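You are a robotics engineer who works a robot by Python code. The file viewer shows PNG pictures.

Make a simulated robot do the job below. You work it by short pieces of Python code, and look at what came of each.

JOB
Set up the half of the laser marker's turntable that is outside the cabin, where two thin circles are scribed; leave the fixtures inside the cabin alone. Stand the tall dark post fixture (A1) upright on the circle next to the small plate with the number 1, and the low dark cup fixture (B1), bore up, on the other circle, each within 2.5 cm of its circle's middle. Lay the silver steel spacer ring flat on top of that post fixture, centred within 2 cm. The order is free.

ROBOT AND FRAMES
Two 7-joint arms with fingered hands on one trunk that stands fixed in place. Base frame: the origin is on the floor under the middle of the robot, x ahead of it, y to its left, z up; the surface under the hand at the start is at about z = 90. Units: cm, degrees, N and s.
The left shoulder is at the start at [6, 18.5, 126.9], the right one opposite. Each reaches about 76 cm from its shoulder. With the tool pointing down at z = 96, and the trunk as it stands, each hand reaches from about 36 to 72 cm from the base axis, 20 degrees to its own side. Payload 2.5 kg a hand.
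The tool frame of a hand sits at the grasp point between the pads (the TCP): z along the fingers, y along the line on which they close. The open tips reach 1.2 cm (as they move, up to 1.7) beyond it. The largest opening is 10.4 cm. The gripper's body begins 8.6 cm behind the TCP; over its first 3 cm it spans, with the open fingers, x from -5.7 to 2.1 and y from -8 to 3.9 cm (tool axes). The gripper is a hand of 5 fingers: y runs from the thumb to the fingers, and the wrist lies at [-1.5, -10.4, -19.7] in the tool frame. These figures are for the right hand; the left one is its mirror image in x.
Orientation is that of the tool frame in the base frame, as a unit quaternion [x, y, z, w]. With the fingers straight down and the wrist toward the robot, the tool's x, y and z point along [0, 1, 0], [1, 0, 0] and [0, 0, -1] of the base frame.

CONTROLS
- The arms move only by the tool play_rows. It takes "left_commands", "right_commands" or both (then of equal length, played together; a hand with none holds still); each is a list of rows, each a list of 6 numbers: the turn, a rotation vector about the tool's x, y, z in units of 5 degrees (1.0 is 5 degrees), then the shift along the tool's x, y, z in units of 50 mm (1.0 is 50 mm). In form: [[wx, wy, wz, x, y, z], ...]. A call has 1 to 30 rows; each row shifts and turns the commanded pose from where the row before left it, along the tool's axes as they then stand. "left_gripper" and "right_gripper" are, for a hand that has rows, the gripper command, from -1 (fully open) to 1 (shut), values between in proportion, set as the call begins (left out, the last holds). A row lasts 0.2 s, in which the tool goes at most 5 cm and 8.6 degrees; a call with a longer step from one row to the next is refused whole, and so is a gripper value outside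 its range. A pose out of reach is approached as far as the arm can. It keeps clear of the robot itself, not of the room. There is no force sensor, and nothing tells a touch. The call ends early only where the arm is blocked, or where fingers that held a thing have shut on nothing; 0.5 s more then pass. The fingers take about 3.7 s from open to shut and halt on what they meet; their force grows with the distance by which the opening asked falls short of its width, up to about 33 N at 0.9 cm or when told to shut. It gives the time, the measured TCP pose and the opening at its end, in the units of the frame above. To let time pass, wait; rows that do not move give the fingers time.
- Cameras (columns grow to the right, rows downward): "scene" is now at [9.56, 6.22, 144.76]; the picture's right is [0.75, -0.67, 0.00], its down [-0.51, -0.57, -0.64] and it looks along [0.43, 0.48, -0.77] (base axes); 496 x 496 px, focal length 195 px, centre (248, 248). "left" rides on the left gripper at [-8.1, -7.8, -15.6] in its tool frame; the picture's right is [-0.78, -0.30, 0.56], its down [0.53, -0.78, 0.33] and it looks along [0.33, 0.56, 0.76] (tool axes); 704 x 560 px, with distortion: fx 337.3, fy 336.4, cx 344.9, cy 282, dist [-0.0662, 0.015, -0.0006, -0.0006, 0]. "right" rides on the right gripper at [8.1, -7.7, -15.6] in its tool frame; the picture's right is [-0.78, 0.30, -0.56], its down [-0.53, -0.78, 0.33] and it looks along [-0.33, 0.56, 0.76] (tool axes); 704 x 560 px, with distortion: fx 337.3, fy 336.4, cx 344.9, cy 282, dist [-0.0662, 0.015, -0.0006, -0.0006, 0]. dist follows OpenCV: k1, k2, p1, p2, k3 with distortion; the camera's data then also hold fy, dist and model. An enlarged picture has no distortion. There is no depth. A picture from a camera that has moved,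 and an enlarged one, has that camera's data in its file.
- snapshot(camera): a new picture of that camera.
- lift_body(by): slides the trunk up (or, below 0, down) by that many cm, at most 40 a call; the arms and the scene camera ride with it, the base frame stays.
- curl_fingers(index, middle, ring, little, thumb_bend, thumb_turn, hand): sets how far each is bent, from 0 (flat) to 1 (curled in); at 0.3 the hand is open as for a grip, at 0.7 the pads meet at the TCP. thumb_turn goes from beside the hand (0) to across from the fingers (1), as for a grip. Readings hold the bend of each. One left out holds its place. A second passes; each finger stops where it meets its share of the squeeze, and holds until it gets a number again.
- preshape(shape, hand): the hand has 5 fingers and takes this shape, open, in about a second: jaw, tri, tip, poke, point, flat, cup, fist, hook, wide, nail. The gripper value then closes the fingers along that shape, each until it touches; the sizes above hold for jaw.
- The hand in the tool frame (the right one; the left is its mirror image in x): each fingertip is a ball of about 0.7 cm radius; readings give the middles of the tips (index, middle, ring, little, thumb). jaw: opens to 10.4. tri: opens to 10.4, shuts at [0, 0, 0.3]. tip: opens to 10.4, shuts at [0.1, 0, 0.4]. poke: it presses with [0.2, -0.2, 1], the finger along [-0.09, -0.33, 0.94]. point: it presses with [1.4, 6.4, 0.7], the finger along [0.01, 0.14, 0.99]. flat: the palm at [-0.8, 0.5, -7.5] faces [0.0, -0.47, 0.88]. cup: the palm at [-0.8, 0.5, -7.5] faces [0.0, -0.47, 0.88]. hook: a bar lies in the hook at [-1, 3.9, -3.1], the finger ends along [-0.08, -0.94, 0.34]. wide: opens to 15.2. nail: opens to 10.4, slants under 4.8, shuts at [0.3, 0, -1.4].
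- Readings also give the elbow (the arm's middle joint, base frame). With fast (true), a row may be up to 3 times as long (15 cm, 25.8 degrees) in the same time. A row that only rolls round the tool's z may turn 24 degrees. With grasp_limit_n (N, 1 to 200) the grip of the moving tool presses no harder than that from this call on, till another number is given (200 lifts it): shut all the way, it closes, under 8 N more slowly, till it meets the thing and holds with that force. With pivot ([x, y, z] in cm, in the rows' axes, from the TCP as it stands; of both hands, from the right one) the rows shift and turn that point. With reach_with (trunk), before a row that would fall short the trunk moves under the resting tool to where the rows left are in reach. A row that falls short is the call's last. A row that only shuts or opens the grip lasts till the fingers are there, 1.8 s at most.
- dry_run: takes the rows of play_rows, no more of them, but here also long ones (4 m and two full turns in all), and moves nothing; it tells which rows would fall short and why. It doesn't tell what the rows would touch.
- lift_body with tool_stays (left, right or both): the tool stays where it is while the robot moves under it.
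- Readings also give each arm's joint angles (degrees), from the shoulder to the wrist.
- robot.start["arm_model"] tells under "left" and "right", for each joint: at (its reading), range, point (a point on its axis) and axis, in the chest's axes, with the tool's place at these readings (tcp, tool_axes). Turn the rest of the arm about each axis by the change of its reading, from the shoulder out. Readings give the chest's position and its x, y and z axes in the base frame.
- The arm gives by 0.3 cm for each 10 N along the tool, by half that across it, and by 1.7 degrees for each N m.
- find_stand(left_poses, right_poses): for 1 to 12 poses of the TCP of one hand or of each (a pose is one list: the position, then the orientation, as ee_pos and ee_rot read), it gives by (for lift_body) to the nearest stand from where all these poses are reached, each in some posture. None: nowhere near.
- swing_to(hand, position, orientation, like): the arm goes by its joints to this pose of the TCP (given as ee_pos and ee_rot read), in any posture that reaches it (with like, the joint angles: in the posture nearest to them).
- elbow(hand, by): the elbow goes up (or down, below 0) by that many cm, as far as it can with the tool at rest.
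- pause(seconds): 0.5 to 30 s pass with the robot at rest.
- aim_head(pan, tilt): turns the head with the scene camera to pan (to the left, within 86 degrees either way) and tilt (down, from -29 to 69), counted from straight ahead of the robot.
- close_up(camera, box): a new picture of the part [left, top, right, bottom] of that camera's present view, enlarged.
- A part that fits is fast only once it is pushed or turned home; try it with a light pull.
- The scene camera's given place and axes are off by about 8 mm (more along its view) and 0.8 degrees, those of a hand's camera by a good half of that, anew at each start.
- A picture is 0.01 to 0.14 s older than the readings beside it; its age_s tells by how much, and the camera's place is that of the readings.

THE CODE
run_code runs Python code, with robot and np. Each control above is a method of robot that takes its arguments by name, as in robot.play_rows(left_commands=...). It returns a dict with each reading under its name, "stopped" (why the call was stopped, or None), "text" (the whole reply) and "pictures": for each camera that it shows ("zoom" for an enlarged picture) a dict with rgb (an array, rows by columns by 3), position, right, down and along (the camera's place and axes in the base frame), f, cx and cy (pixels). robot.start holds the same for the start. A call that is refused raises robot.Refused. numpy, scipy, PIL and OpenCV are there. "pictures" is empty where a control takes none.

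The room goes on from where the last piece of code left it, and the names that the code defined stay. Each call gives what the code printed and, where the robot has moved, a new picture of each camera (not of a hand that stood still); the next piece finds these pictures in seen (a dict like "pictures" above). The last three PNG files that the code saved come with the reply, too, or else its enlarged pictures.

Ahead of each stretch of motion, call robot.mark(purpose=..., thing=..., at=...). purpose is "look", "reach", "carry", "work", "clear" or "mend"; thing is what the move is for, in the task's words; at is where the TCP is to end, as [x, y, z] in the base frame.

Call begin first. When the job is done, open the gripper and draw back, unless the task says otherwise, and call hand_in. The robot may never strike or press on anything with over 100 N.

Request:
begin()

```text
The code runs in /workdir/runs/start0.
time: 0.0
left_ee_pos: [29.2, 37.53, 116.92]
left_ee_rot: [0.707, 0.707, 0.0, 0.0]
left_opening: 10.36
left_shape: jaw
left_bend: [0.3, 0.3, 0.3, 0.3, 0.3, 0.97]
left_fingertips: [[-0.61, 5.83, 0.31], [1.08, 5.86, 0.42], [2.76, 6.04, 0.01], [4.27, 5.59, -1.91], [-0.04, -5.9, 0.24]]
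left_joint angles: [-12.0, 60.6, 62.9, 130.0, 81.4, -109.5, 13.8]
left_elbow: [4.45, 42.64, 115.35]
right_ee_pos: [53.05, 2.36, 124.75]
right_ee_rot: [0.707, 0.708, 0.0, 0.0]
right_opening: 10.37
right_shape: jaw
right_bend: [0.3, 0.3, 0.3, 0.3, 0.3, 0.97]
right_fingertips: [[0.58, 5.79, 0.24], [-1.06, 5.83, 0.38], [-2.81, 5.84, 0.01], [-4.31, 5.71, -1.89], [-0.01, -5.9, 0.21]]
right_joint angles: [114.4, 10.1, -88.1, 72.8, -101.8, 86.0, -117.0]
right_elbow: [30.75, -21.12, 137.9]
trunk travel left (down, up): [-66.4, 27.6]
chest position: [-0.02, 0.06, 126.89]
chest axes: [[1.0, 0.0, 0.0], [0.0, 1.0, 0.0], [0.0, 0.0, 1.0]]
head pan, tilt: [48.2, 50.3]
at 0 s; pictures: scene, right, left
```

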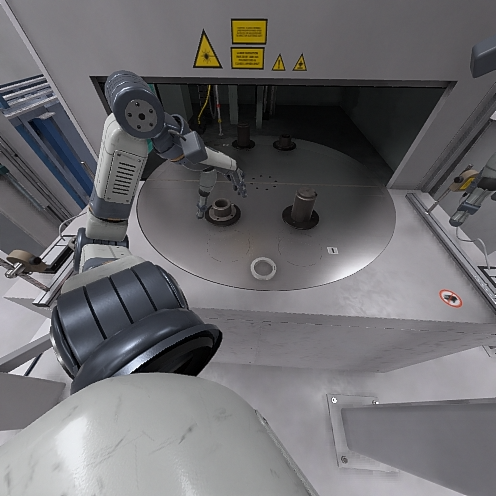

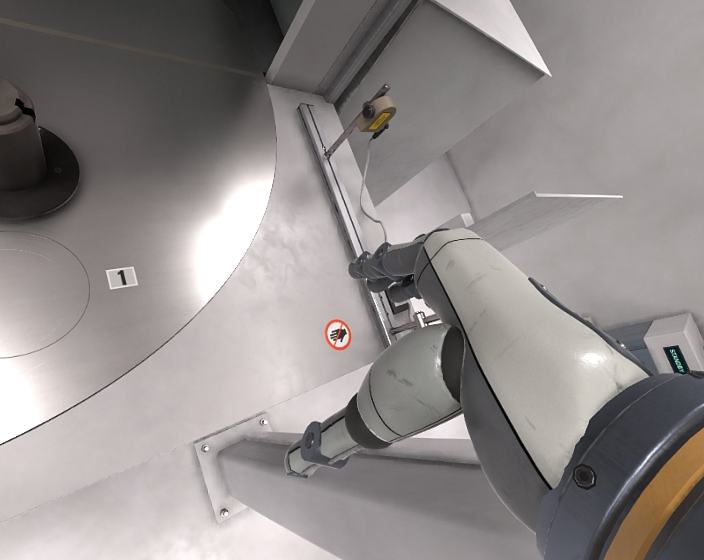

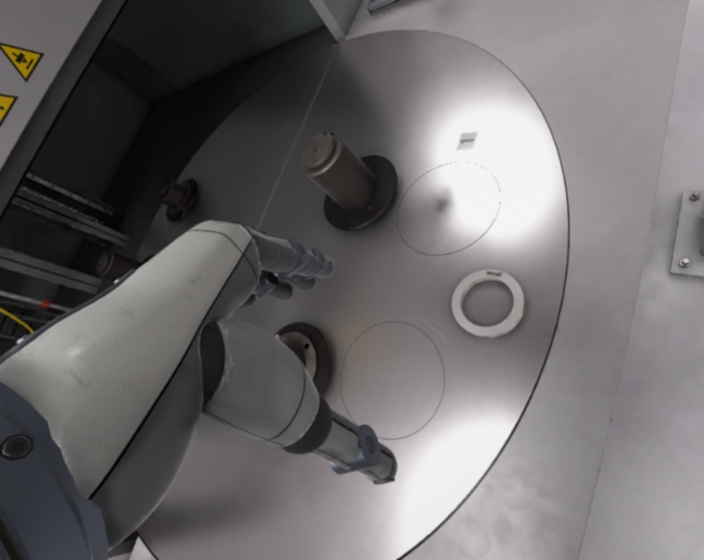

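```python
from PIL import Image
import cv2, json
S=robot.start
print(S.keys())
for k,p in S['pictures'].items():
    print(k,{a:b for a,b in p.items() if a!='rgb'})
print(json.dumps(S['arm_model']))
z=robot.close_up(camera='scene',box=[180,160,350,300])
print({a:b for a,b in z['pictures']['zoom'].items() if a!='rgb'}, z['pictures']['zoom']['rgb'].shape)
Z0=z['pictures']['zoom']
Image.fromarray(Z0['rgb']).save('z0.png')
```

```text
dict_keys(['stopped', 'text', 'time', 'left_ee_pos', 'left_ee_rot', 'left_opening', 'left_shape', 'left_bend', 'left_fingertips', 'left_joint angles', 'left_elbow', 'right_ee_pos', 'right_ee_rot', 'right_opening', 'right_shape', 'right_bend', 'right_fingertips', 'right_joint angles', 'right_elbow', 'trunk travel left (down, up)', 'chest position', 'chest axes', 'head pan, tilt', 'pictures', 'arm_model'])
scene {'position': array([  9.56,   6.22, 144.76]), 'right': array([ 0.7457, -0.6663,  0.    ]), 'down': array([-0.5128, -0.5739, -0.6385]), 'along': array([ 0.4254,  0.4761, -0.7697]), 'f': 195.2, 'cx': 248.0, 'cy': 248.0, 'age_s': 0.04}
right {'position': array([ 45.25,  10.5 , 140.22]), 'right': array([ 0.2957, -0.7769,  0.5561]), 'down': array([-0.7777, -0.5338, -0.3322]), 'along': array([ 0.5548, -0.3341, -0.7619]), 'f': 337.3, 'cx': 344.9, 'cy': 282.0, 'fy': 336.4, 'dist': array([-0.0662,  0.015 , -0.0006, -0.0006,  0.    ]), 'model': 'radial', 'age_s': 0.017}
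left {'position': array([ 21.53,  29.28, 132.49]), 'right': array([-0.2978, -0.7755, -0.5567]), 'down': array([-0.776 ,  0.5363, -0.3321]), 'along': array([ 0.5561,  0.333 , -0.7615]), 'f': 337.3, 'cx': 344.9, 'cy': 282.0, 'fy': 336.4, 'dist': array([-0.0662,  0.015 , -0.0006, -0.0006,  0.    ]), 'model': 'radial', 'age_s': 0.041}
{"left": {"at": [-12.0, 60.56, 62.9, 130.0, 81.42, -109.47, 13.79], "range": [[-66.0, 170.0], [-23.0, 147.0], [-147.0, 147.0], [2.0, 144.0], [-164.0, 164.0], [-115.0, 115.0], [-172.0, 172.0]], "point": [[6.0, 12.62, 0.0], [6.0, 18.5, 0.0], [5.17, 25.55, -3.89], [4.45, 42.89, -11.66], [9.49, 42.92, -4.74], [18.87, 38.94, 9.71], [22.18, 38.94, 5.32]], "axis": [[0.0, -1.0, 0.0], [0.9781, 0.0, -0.208], [0.1022, -0.8708, 0.4808], [0.7882, -0.2239, -0.5732], [-0.5305, 0.2246, -0.8174], [-0.1907, -0.9712, -0.1431], [-0.6018, 0.0005, 0.7986]], "slides": [false, false, false, false, false, false, false], "tcp": [29.31, 37.43, -10.01], "tool_axes": [[0.0003, 1.0, -0.0004], [1.0, -0.0003, 0.0], [0.0, -0.0004, -1.0]]}, "right": {"at": [114.38, 10.11, -88.14, 72.85, -101.75, 86.02, -117.02], "range": [[-66.0, 170.0], [-23.0, 147.0], [-147.0, 147.0], [2.0, 144.0], [-164.0, 164.0], [-115.0, 115.0], [-172.0, 172.0]], "point": [[6.0, -12.62, 0.0], [6.0, -18.5, 0.0], [13.26, -19.92, 3.29], [30.5, -21.27, 11.18], [35.49, -14.79, 13.7], [42.64, 0.91, 17.54], [45.95, 0.91, 13.15]], "axis": [[0.0, -1.0, 0.0], [0.4128, 0.0, -0.9108], [0.8967, -0.1755, 0.4064], [-0.4178, -0.032, 0.908], [0.4043, 0.8884, 0.2173], [-0.7115, 0.4548, -0.5356], [0.6014, -0.0002, -0.799]], "slides": [false, false, false, false, false, false, false], "tcp": [53.08, 2.41, -2.19], "tool_axes": [[0.0005, 1.0, 0.0002], [1.0, -0.0005, -0.0005], [-0.0005, 0.0002, -1.0]]}}
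{'position': array([  9.56,   6.22, 144.76]), 'right': array([ 0.7457, -0.6663,  0.    ]), 'down': array([-0.5128, -0.5739, -0.6385]), 'along': array([ 0.4254,  0.4761, -0.7697]), 'f': 569.5, 'cx': 198.4, 'cy': 300.5, 'age_s': 0.04} (496, 496, 3)
at 0 s; pictures: z0.png
```

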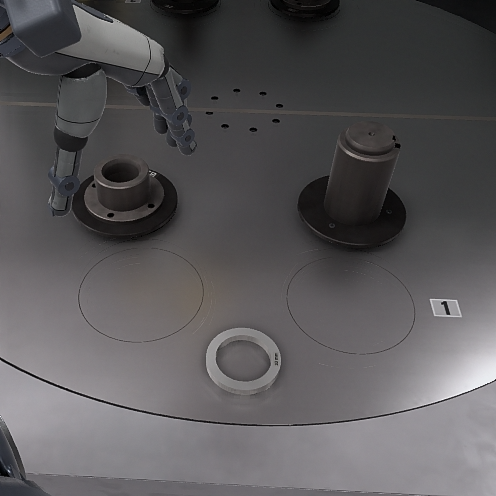

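```python
def zoom(cam,box,name=None):
    z=robot.close_up(camera=cam,box=box)['pictures']['zoom']
    if name: Image.fromarray(z['rgb']).resize((z['rgb'].shape[1]*2,z['rgb'].shape[0]*2),Image.LANCZOS).save(name)
    return z
Zpost=zoom('scene',[271,178,331,238],'a.png')
Zcup=zoom('scene',[193,180,253,240],'b.png')
Zring=zoom('scene',[236,240,291,295],'c.png')
for z in (Zpost,Zcup,Zring): print(z['f'],z['cx'],z['cy'],z['rgb'].shape)
```

```text
1613.6 -190.1 578.7 (496, 496, 3)
1613.6 454.7 562.1 (496, 496, 3)
1760.3 108.2 72.1 (496, 496, 3)
at 0 s; pictures: a.png, b.png, c.png
```

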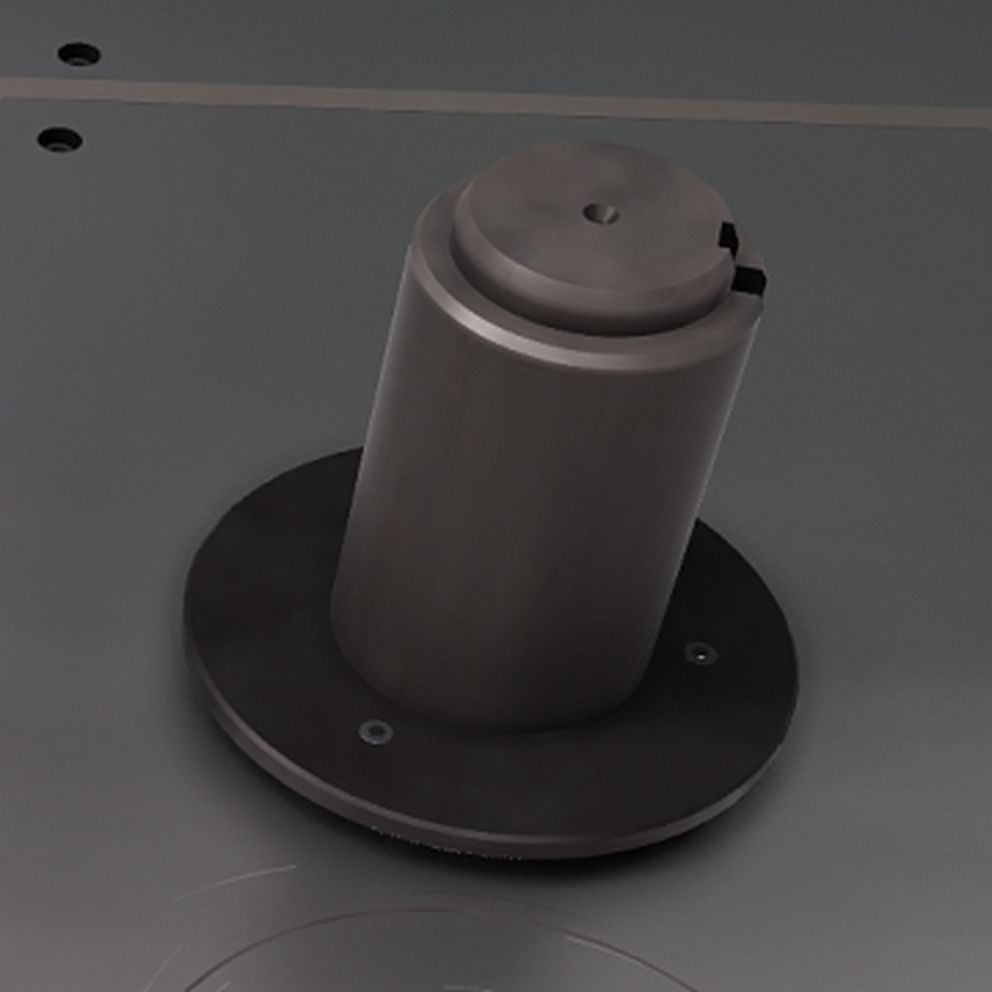

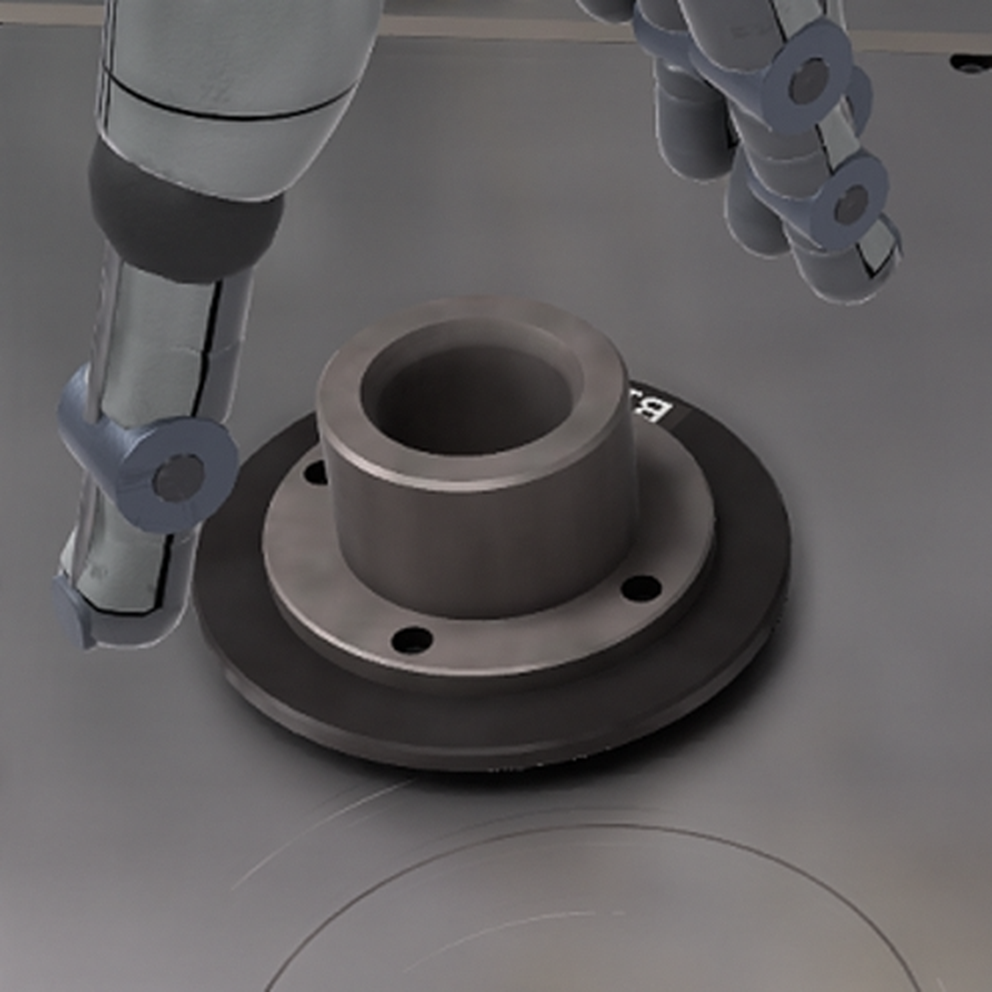

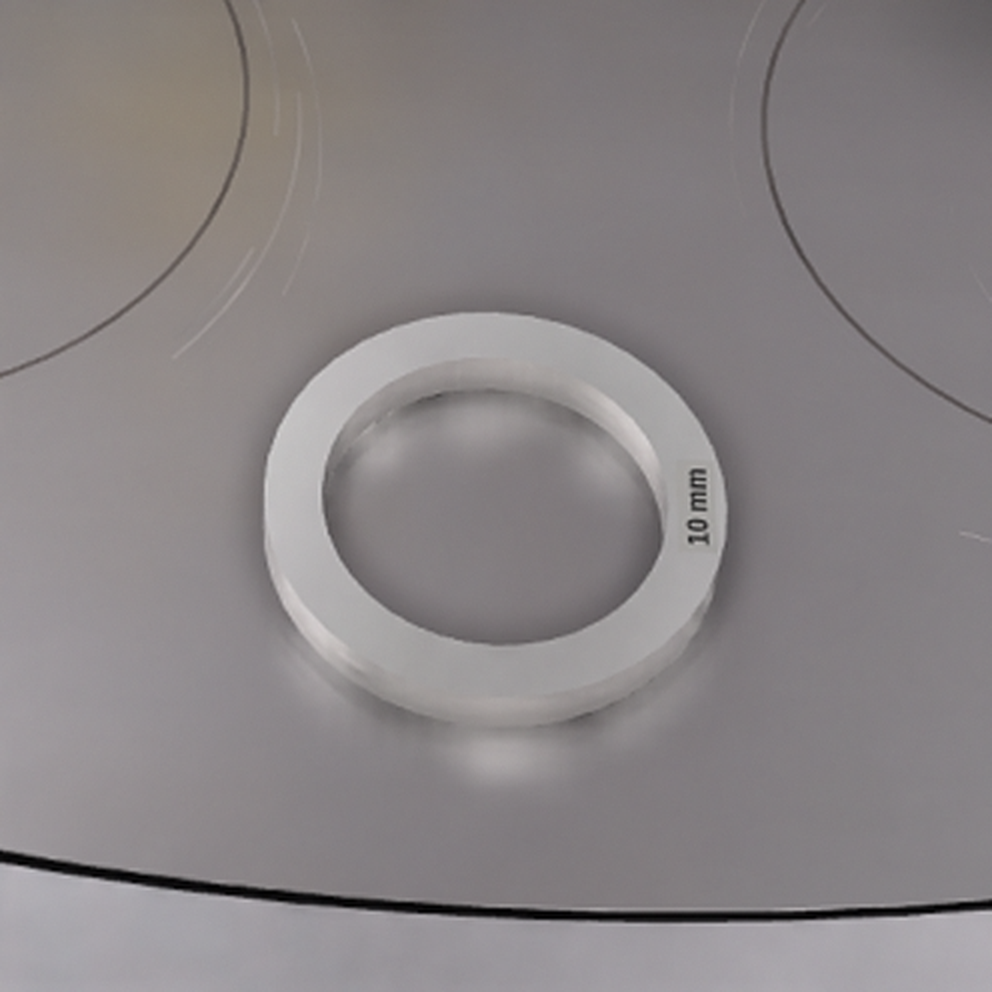

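```python
Lpost=zoom('left',[280,115,420,245],'a.png')
Lring=zoom('left',[430,255,545,350],'b.png')
Rpost=zoom('right',[0,60,200,230],'c.png')
for z in (Lpost,Lring,Rpost): print({a:b for a,b in z.items() if a!='rgb'},z['rgb'].shape)
```

```text
{'position': array([ 21.53,  29.28, 132.49]), 'right': array([-0.2978, -0.7755, -0.5567]), 'down': array([-0.776 ,  0.5363, -0.3321]), 'along': array([ 0.5561,  0.333 , -0.7615]), 'f': 1423.5, 'cx': 329.5, 'cy': 719.6, 'age_s': 0.041} (563, 704, 3)
{'position': array([ 21.53,  29.28, 132.49]), 'right': array([-0.2978, -0.7755, -0.5567]), 'down': array([-0.776 ,  0.5363, -0.3321]), 'along': array([ 0.5561,  0.333 , -0.7615]), 'f': 1944.4, 'cx': -486.7, 'cy': 159.1, 'age_s': 0.041} (563, 704, 3)
{'position': array([ 45.25,  10.5 , 140.22]), 'right': array([ 0.2957, -0.7769,  0.5561]), 'down': array([-0.7777, -0.5338, -0.3322]), 'along': array([ 0.5548, -0.3341, -0.7619]), 'f': 1024.6, 'cx': 1135.7, 'cy': 723.3, 'age_s': 0.017} (563, 704, 3)
at 0 s; pictures: a.png, b.png, c.png
```

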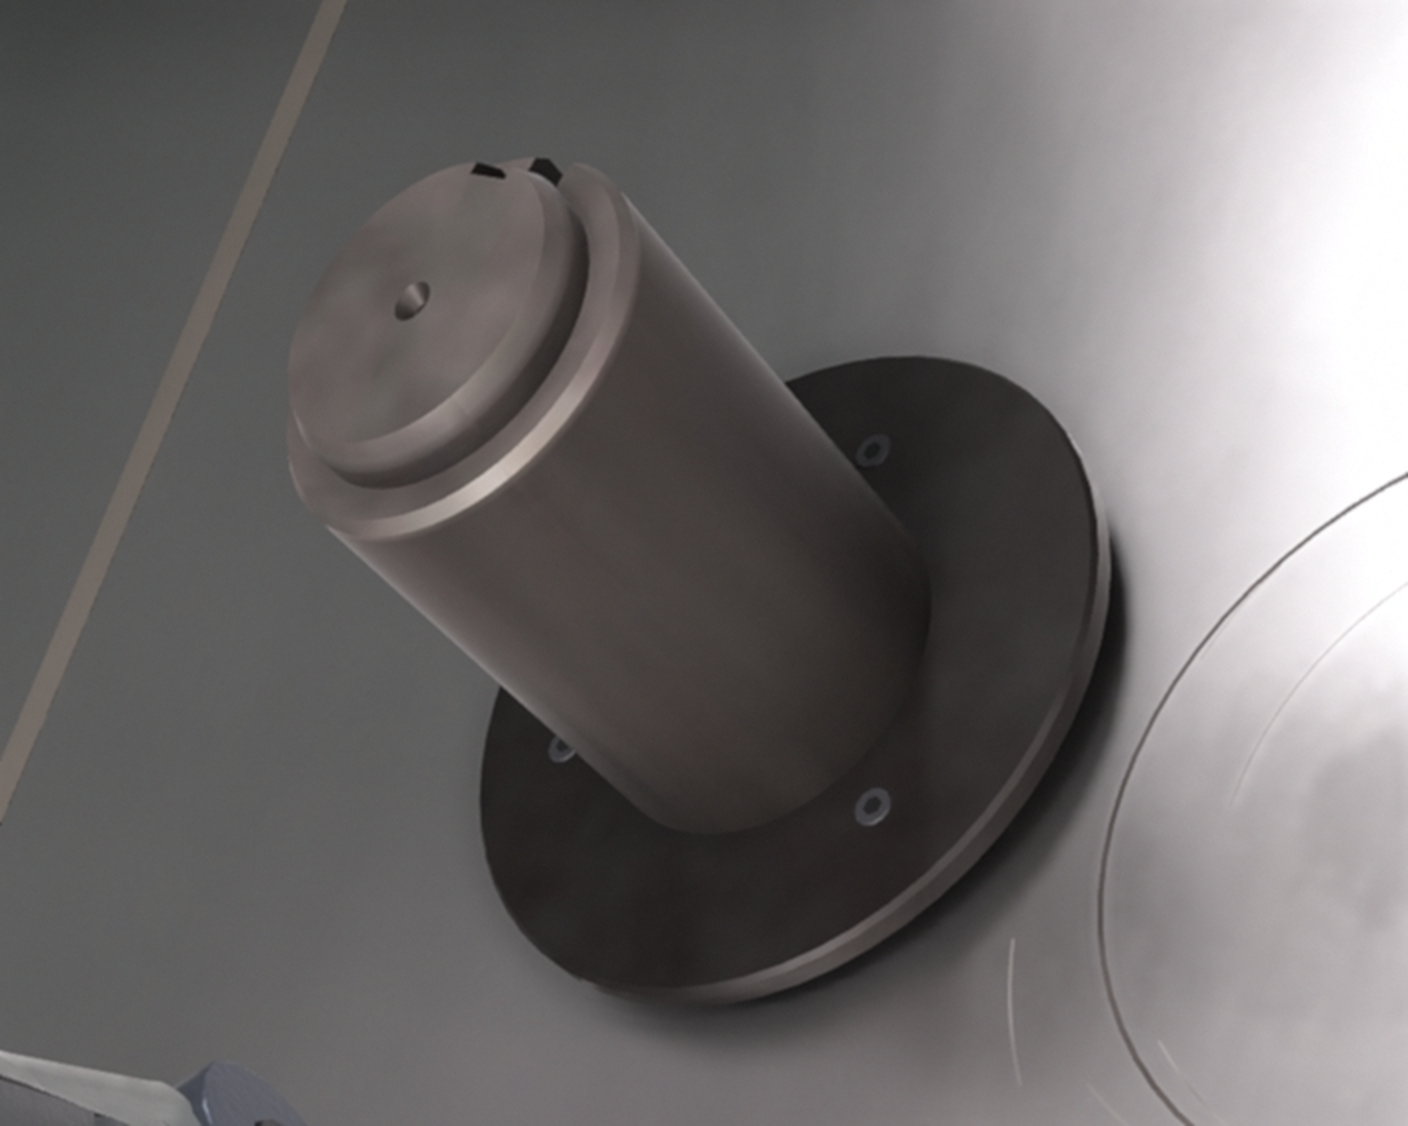

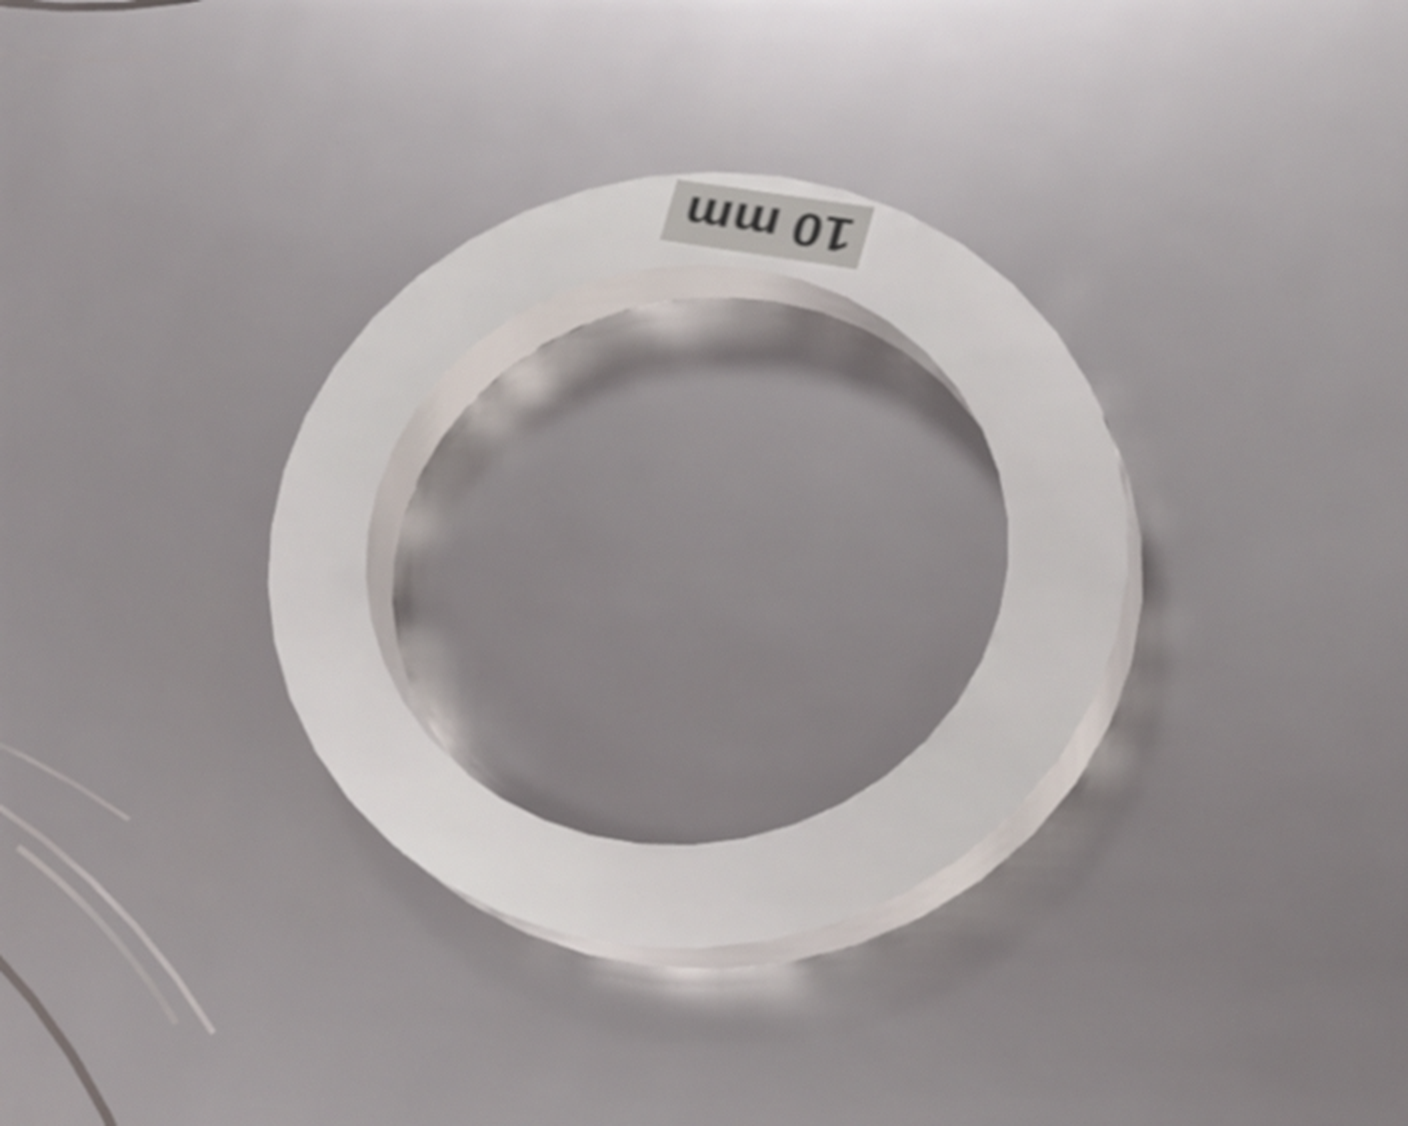

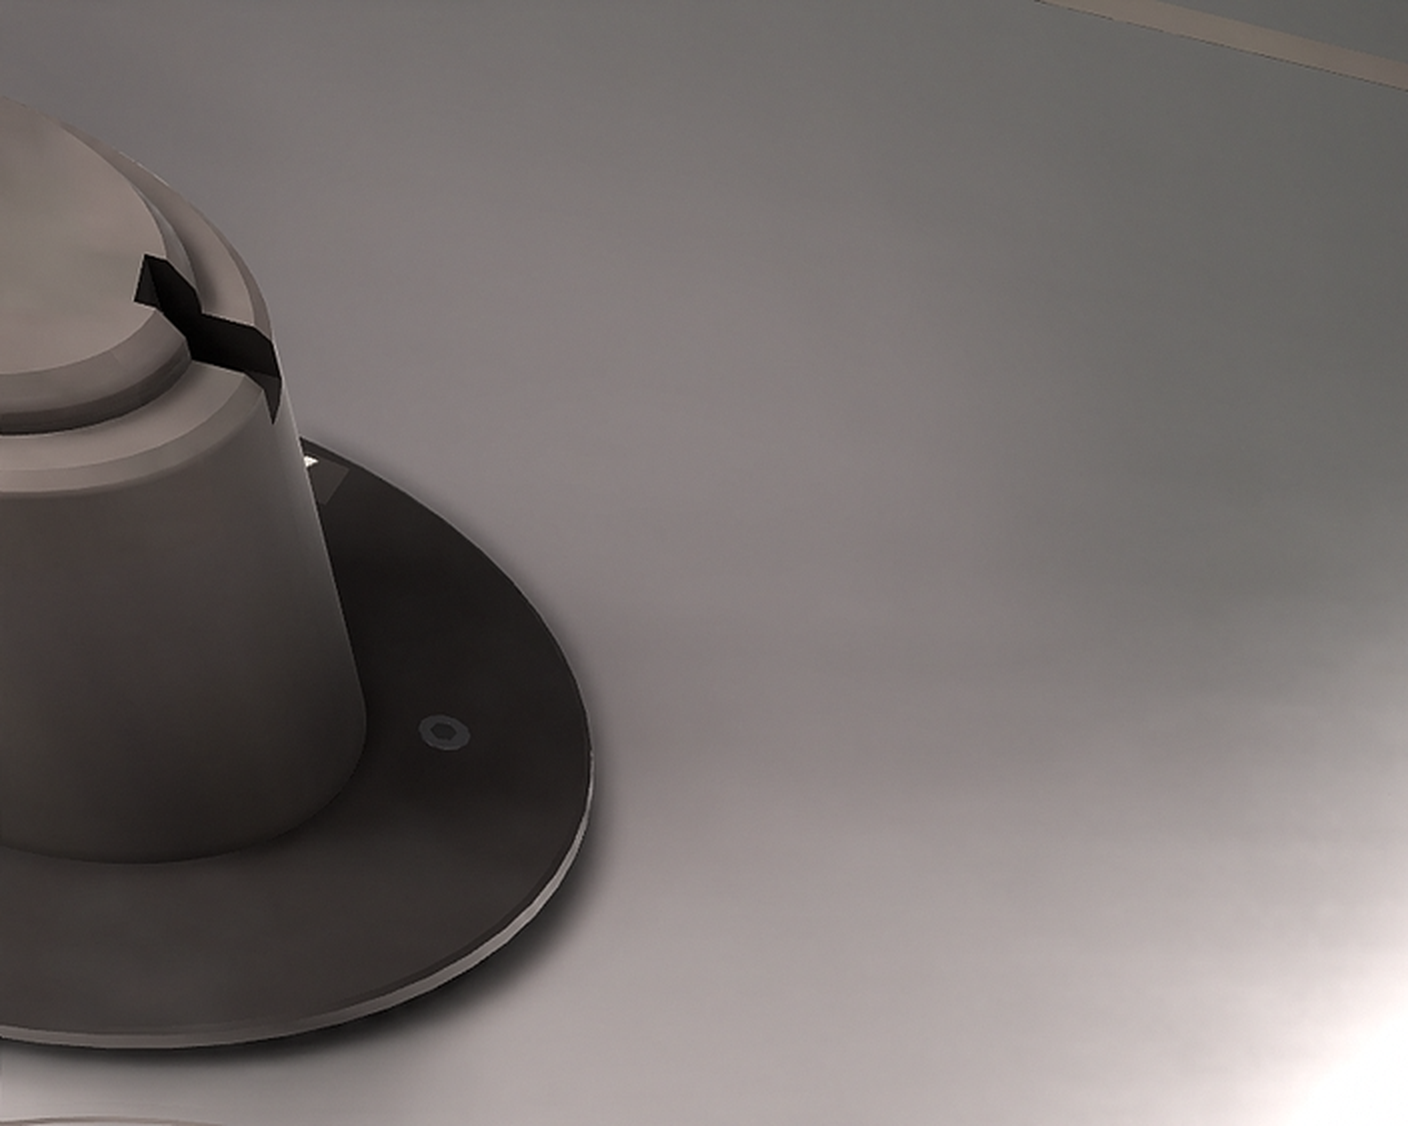

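```python
from scipy.optimize import least_squares
from scipy.spatial.transform import Rotation as Rot, Slerp
np.set_printoptions(precision=2,suppress=True,linewidth=150)
def ray(p,u,v):
    if 'dist' in p and p.get('dist') is not None:
        K=np.array([[p['f'],0,p['cx']],[0,p['fy'],p['cy']],[0,0,1]])
        x,y=cv2.undistortPoints(np.array([[[u,v]]],float),K,np.array(p['dist']))[0,0]
    else:
        x=(u-p['cx'])/p['f']; y=(v-p['cy'])/p['f']
    d=np.array(p['along'])+x*np.array(p['right'])+y*np.array(p['down'])
    return np.array(p['position'],float),d/np.linalg.norm(d)
def onz(p,u,v,z):
    o,d=ray(p,u,v); return o+d*(z-o[2])/d[2]
def proj(p,X):
    X=np.atleast_2d(X)-p['position']
    c=np.stack([X@p['right'],X@p['down'],X@p['along']],1)
    if 'dist' in p and p.get('dist') is not None:
        K=np.array([[p['f'],0,p['cx']],[0,p['fy'],p['cy']],[0,0,1]])
        return cv2.projectPoints(c,np.zeros(3),np.zeros(3),K,np.array(p['dist']))[0][:,0]
    return np.stack([p['cx']+p['f']*c[:,0]/c[:,2],p['cy']+p['f']*c[:,1]/c[:,2]],1)
def tri(*obs):
    A=np.zeros((3,3));b=np.zeros(3);rs=[]
    for p,u,v in obs:
        o,d=ray(p,u,v);M=np.eye(3)-np.outer(d,d);A+=M;b+=M@o;rs.append((o,M))
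    X=np.linalg.solve(A,b)
    return X,[round(float(np.linalg.norm(M@(X-o))),2) for o,M in rs]
P=S['pictures']
print('post top',tri((Zpost,601/2,213/2),(Lpost,412/2,300/2)))
print('screw R',tri((Zpost,701/2,654/2),(Lpost,873/2,450/2),(Rpost,444/2,732/2)), tri((Lpost,873/2,450/2),(Rpost,444/2,732/2)))
print('screw F',tri((Zpost,375/2,731/2),(Lpost,873/2,806/2)))
print('notch',tri((Zpost,718/2,247/2),(Lpost,505/2,178/2),(Rpost,134/2,300/2)),tri((Lpost,505/2,178/2),(Rpost,134/2,300/2)))
print('plate',tri((Z0,446,308),(P['left'],467,141),(P['right'],121.5,277.5)),tri((P['left'],467,141),(P['right'],121.5,277.5)))
print('ring label',tri((Zring,697/2,507/2),(Lring,768/2,224/2)))
Zc1=zoom('scene',[272,236,342,296],'a.png')
Zc2=zoom('scene',[198,228,258,288],'b.png')
Lc=zoom('left',[260,110,560,450],'c.png')
```

```text
post top (array([ 69.66,  39.29, 101.14]), [0.04, 0.04])
screw R (array([69.87, 34.12, 90.96]), [0.51, 0.49, 0.33]) (array([69.74, 34.35, 90.92]), [0.33, 0.33])
screw F (array([64.17, 38.65, 88.58]), [0.09, 0.09])
notch (array([ 67.62,  35.72, 102.95]), [0.47, 0.5, 0.35]) (array([ 67.52,  35.95, 102.85]), [0.35, 0.35])
plate (array([61.79, 19.38, 89.7 ]), [0.59, 0.44, 0.34]) (array([61.57, 19.65, 89.8 ]), [0.24, 0.24])
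ring label (array([40.97, 28.03, 88.95]), [0.25, 0.25])
at 0 s; pictures: a.png, b.png, c.png
```

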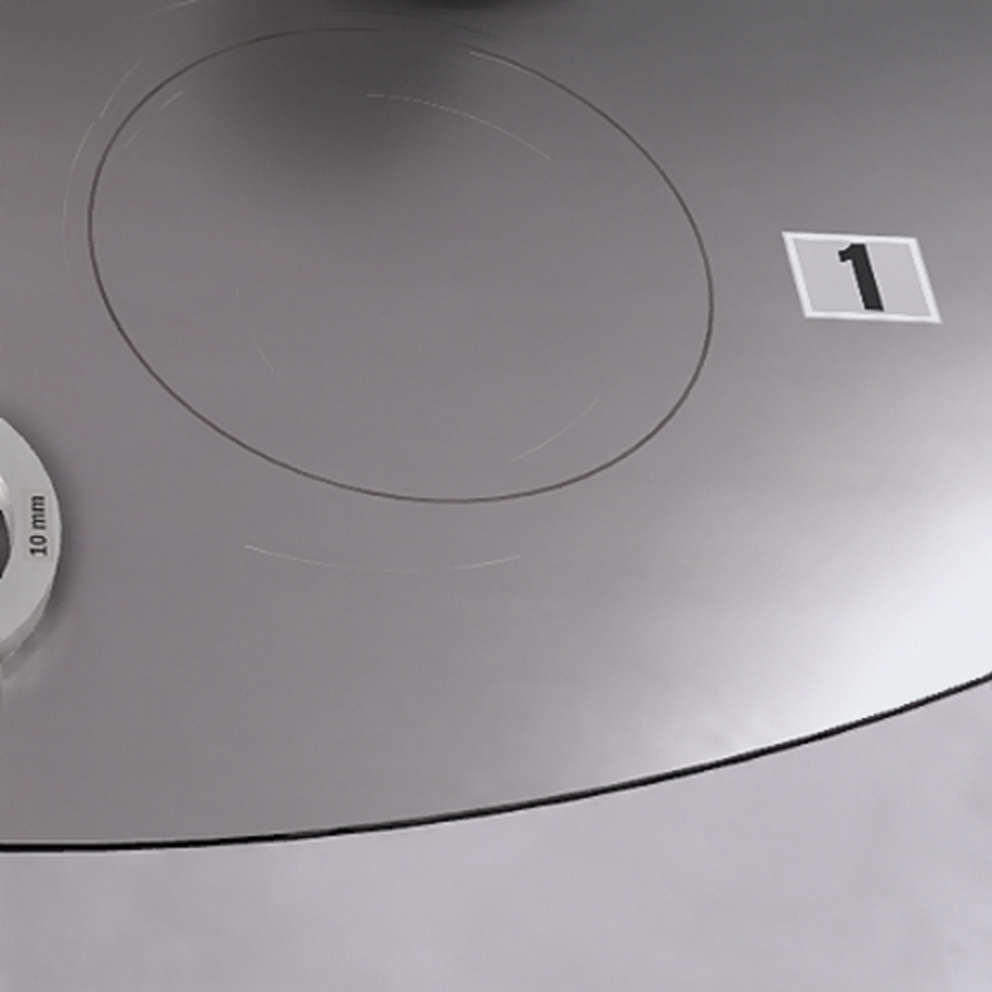

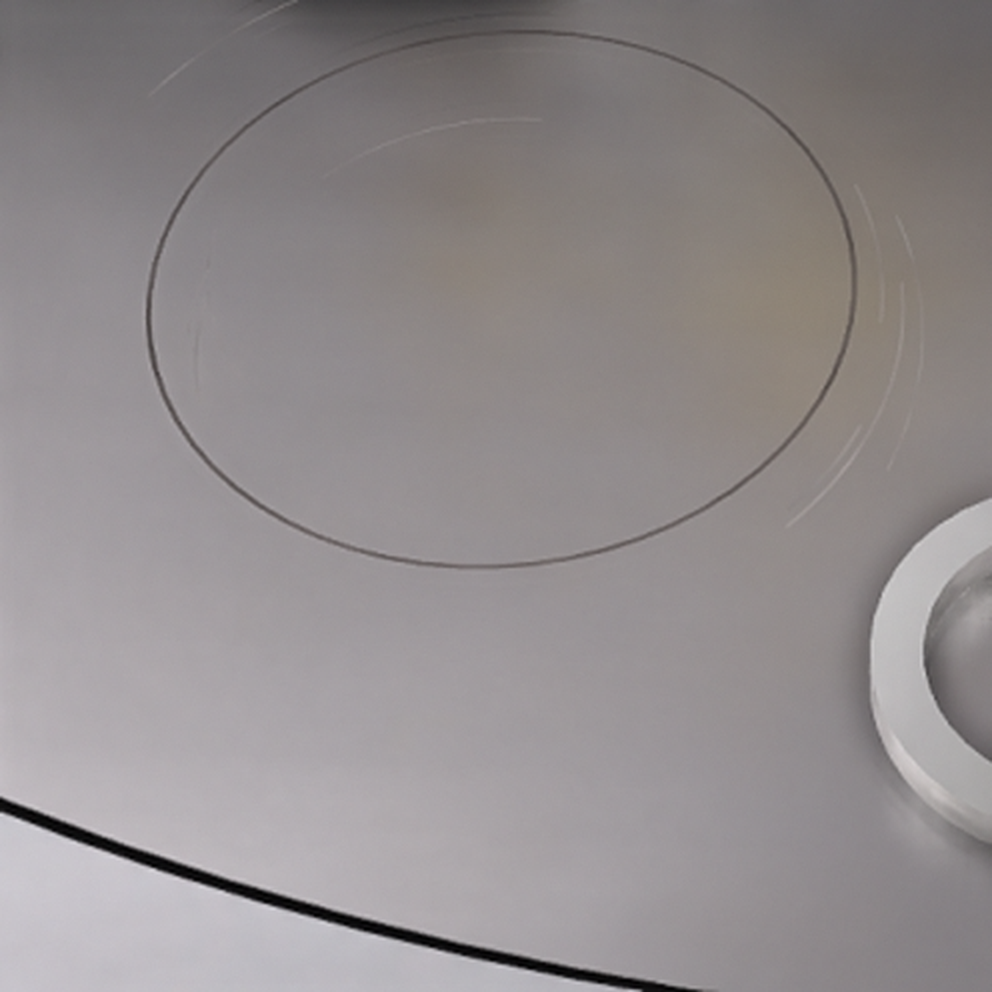

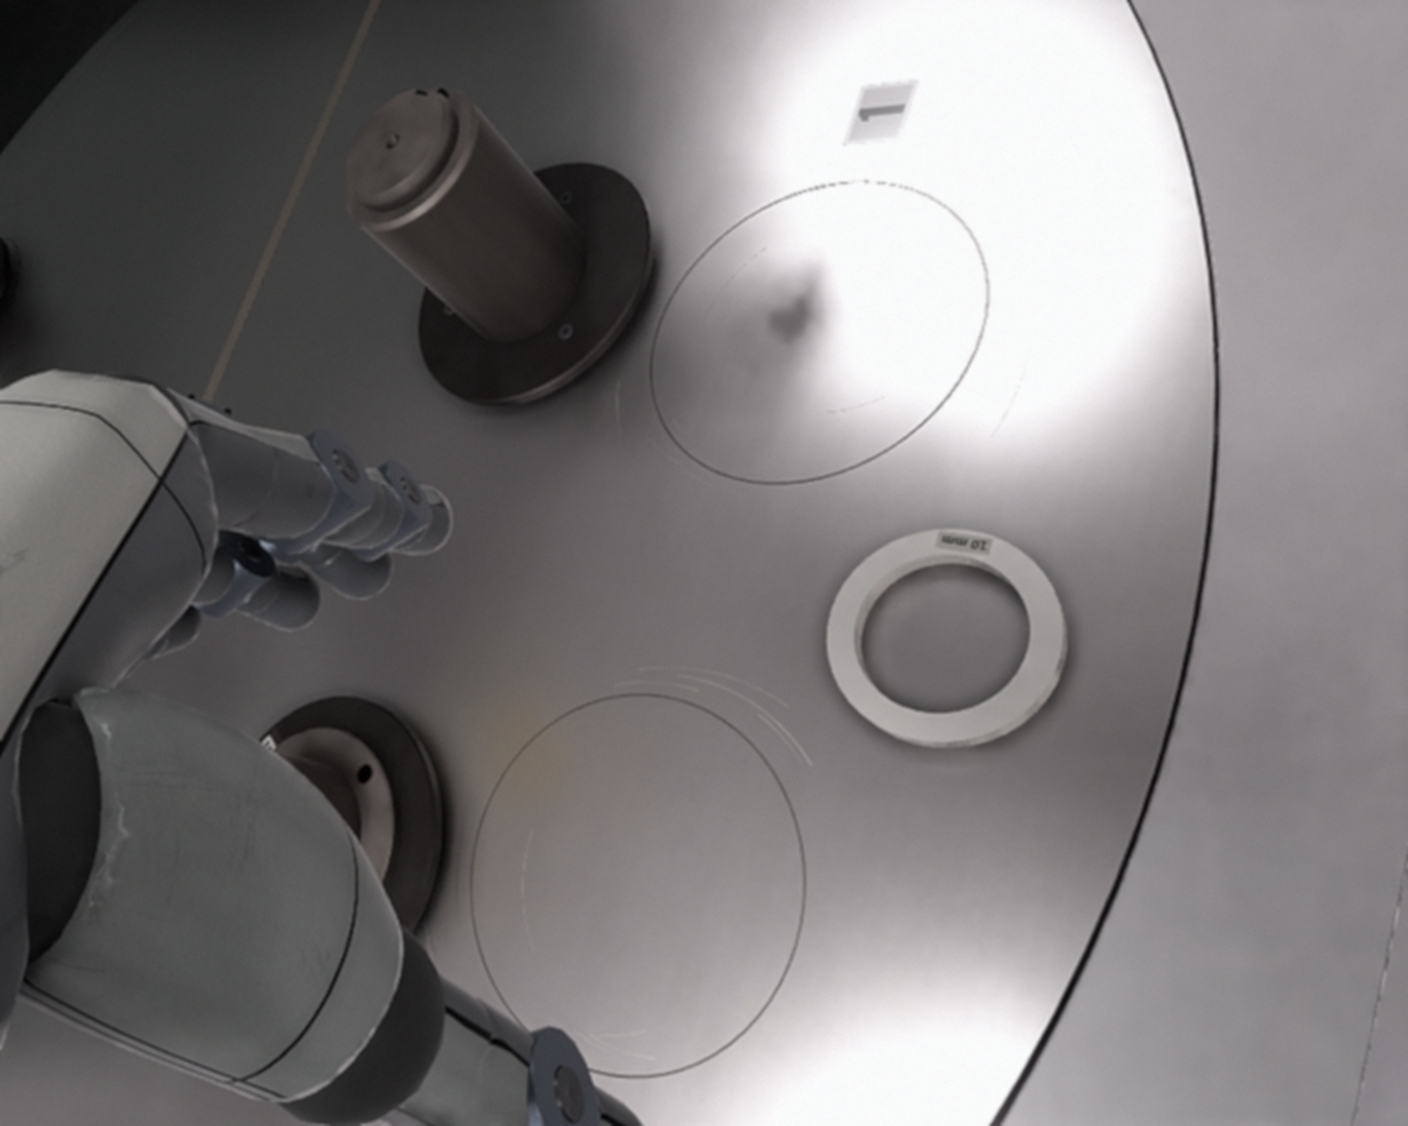

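```python
from scipy.ndimage import map_coordinates, gaussian_filter
def fitc(p,pts,z,s=0.5):
    X=np.array([onz(p,u*s,v*s,z) for u,v in pts])[:,:2]
    A=np.c_[2*X,np.ones(len(X))];b=(X**2).sum(1)
    c=np.linalg.lstsq(A,b,rcond=None)[0];r=np.sqrt(c[2]+c[0]**2+c[1]**2)
    return np.array([c[0],c[1],r,np.std(np.linalg.norm(X-c[:2],axis=1)-r)])
E={}
E['c1']=[(Zc1,[(90,215),(120,128),(200,62),(340,28),(500,58),(620,128),(690,215),(712,300),(682,400),(600,467),(460,501),(330,485),(200,417),(120,327)],.5),
 (Lc,[(651,375),(680,283),(760,210),(860,181),(950,210),(988,295),(960,378),(880,452),(780,484),(690,458)],.5)]
E['c2']=[(Zc2,[(148,315),(185,200),(300,88),(520,31),(700,68),(810,160),(855,280),(815,410),(700,510),(480,567),(300,528),(190,440)],.5),
 (Lc,[(471,885),(500,778),(640,694),(760,755),(805,880),(770,1000),(640,1077),(500,993)],.5)]
E['ringO']=[(Zring,[(265,510),(310,387),(480,312),(640,360),(726,510),(510,697)],.5),(Lring,[(269,580),(340,357),(520,214),(725,171),(950,238),(1090,390),(1127,550),(1050,765),(880,900),(680,947),(400,847),(300,720)],.5)]
E['ringI']=[(Zring,[(322,495),(370,395),(485,358),(610,395),(667,505),(620,603),(505,645),(380,605)],.5),(Lring,[(366,565),(440,385),(700,266),(920,345),(1008,545),(925,742),(675,845),(480,785)],.5)]
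for k,z in (('c1',90),('c2',90),('ringO',91),('ringI',91)):
    for p,pts,s in E[k]: print(k,fitc(p,pts,z,s))
E['pbase']=[(Zpost,[(186,600),(230,510),(350,451),(720,535),(797,680),(740,778),(560,836),(400,808),(250,720)],.5),(Lpost,[(481,800),(497,695),(800,378),(910,356),(1040,405),(1093,540),(1050,710),(900,895),(680,988),(530,935)],.5),(Rpost,[(310,440),(450,520),(560,640),(588,760),(540,890),(380,995),(150,1030),(10,1020)],.5)]
for p,pts,s in E['pbase']: print('pbase',fitc(p,pts,91,s))
E['pfoot']=[(Zpost,[(331,620),(360,685),(440,725),(520,734),(600,718),(645,672)],.5),(Lpost,[(670,825),(720,834),(810,808),(890,728),(930,610)],.5),(Rpost,[(10,846),(140,863),(280,835),(345,780),(366,720)],.5)]
for p,pts,s in E['pfoot']: print('pfoot',fitc(p,pts,91,s))
E['ptop']=[(Zpost,[(470,205),(500,160),(590,141),(690,172),(690,278),(620,290),(510,260)],.5),(Lpost,[(288,375),(320,280),(400,195),(545,225),(520,320),(440,405),(345,441)],.5)]
for z in (102,102.5,103):
  for p,pts,s in E['ptop']: print('ptop',z,fitc(p,pts,z,s))
E['cbase']=[(Zcup,[(195,580),(250,445),(680,397),(760,460),(791,545),(740,665),(620,733),(490,752),(340,725),(235,660)],.5),(Lc,[(270,730),(345,697),(410,730),(440,810),(425,895)],.5)]
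for p,pts,s in E['cbase']: print('cbase',fitc(p,pts,91,s))
for z in (94,95,96,97):
    print('ctop',z,fitc(Zcup,[(320,385),(370,318),(475,293),(580,320),(625,385),(580,452),(475,478),(365,450)],z))
for z in (91.5,92,92.5):
    print('cfl',z,fitc(Zcup,[(263,535),(300,455),(660,425),(715,515),(660,620),(490,673),(330,630)],z), fitc(Zcup,[(340,545),(380,592),(485,618),(590,588),(636,525)],z))
```

```text
c1 [53.77 27.3   7.83  0.03]
c1 [53.52 28.33  7.84  0.04]
c2 [35.4  45.99  7.84  0.03]
c2 [35.14 46.97  7.87  0.03]
ringO [37.5  29.81  4.21  0.02]
ringO [37.22 30.77  4.22  0.01]
ringI [37.49 29.84  3.17  0.03]
ringI [37.19 30.76  3.16  0.01]
pbase [67.11 37.86  7.44  0.08]
pbase [66.81 38.76  7.5   0.03]
pbase [66.46 38.03  7.46  0.04]
pfoot [66.93 37.84  3.94  0.07]
pfoot [66.49 38.73  3.76  0.03]
pfoot [66.42 38.03  3.85  0.02]
ptop 102 [68.36 38.61  2.91  0.03]
ptop 102 [68.35 39.01  3.    0.04]
ptop 102.5 [67.67 38.23  2.87  0.03]
ptop 102.5 [67.58 38.85  2.95  0.04]
ptop 103 [66.99 37.85  2.84  0.03]
ptop 103 [66.81 38.69  2.9   0.04]
cbase [44.17 60.75  7.58  0.16]
cbase [43.65 61.56  7.6   0.06]
ctop 94 [45.6  63.08  3.8   0.12]
ctop 95 [44.89 61.96  3.72  0.12]
ctop 96 [44.18 60.84  3.65  0.12]
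ctop 97 [43.47 59.72  3.57  0.12]
cfl 91.5 [44.35 61.08  5.7   0.11] [44.35 61.18  3.78  0.03]
cfl 92 [44.03 60.57  5.64  0.11] [44.02 60.66  3.74  0.03]
cfl 92.5 [43.7  60.05  5.59  0.11] [43.69 60.15  3.71  0.03]
at 0 s; pictures: none, as the robot has not moved
```

```python
from PIL import ImageDraw
def pose(r,h='left'):
    return np.array(r[h+'_ee_pos'],float),Rot.from_quat(r[h+'_ee_rot'])
def tips(r,h='left'):
    p,R=pose(r,h); return p+R.apply(np.array(r[h+'_fingertips']))
def overlay(p,name,circles=(),balls=(),s=2):
    im=Image.fromarray(p['rgb']).resize((p['rgb'].shape[1]*s,p['rgb'].shape[0]*s),Image.LANCZOS);d=ImageDraw.Draw(im)
    for (x,y,z,r) in circles:
        a=np.linspace(0,2*np.pi,73);q=proj(p,np.c_[x+r*np.cos(a),y+r*np.sin(a),np.full(73,z)])*s
        for u,v in q: d.ellipse([u-1,v-1,u+1,v+1],fill=(0,255,0))
    for X in balls:
        u,v=proj(p,X)[0]*s;rr=0.7*p['f']/((X-p['position'])@p['along'])*s
        if rr>0: d.ellipse([u-rr,v-rr,u+rr,v+rr],outline=(255,0,0))
    im.save(name)
Zh=zoom('scene',[185,150,260,225]);overlay(Zh,'a.png',balls=tips(S))
Lh=zoom('left',[200,210,450,500]);overlay(Lh,'b.png',balls=tips(S))
overlay(Lpost,'c.png',circles=[(66.8,38.7,103,2.9),(66.8,38.7,102.7,3.15),(66.8,38.7,101.8,3.15),(66.8,38.7,101.6,3.9),(66.8,38.7,91,3.9),(66.8,38.7,91,7.5)])
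p0,R0=pose(S)
for n,a,b in (('DIP',(850,203),(408,488)),('PIP',(808,80),(343,464)),('thIP',(178,477),(568,1093))):
    X,e=tri((Zcup,a[0]/2,a[1]/2),(Lc,b[0]/2,b[1]/2));print(n,R0.inv().apply(X-p0),e)
print('tt centre',onz(Z0,244,109,90),'wall foot R',onz(P['scene'],388,187,90),onz(P['left'],341,41,90),onz(P['right'],268,83,90))
for z in (115,120,125): print(z,onz(P['scene'],450,82,z),onz(P['scene'],90,76,z))
```

```text
DIP [-0.41  6.73  0.05] [0.09, 0.09]
PIP [-0.5   5.94 -2.39] [0.06, 0.06]
thIP [-0.74 -5.21 -1.63] [0.33, 0.33]
tt centre [74.44 66.97 90.  ] wall foot R [117.17  23.27  90.  ] [115.97  24.76  90.  ] [114.87  22.92  90.  ]
115 [223.94  42.27 115.  ] [ 48.89 224.82 115.  ]
120 [187.92  36.21 120.  ] [ 42.28 188.09 120.  ]
125 [151.9   30.16 125.  ] [ 35.67 151.36 125.  ]
at 0 s; pictures: a.png, b.png, c.png
```

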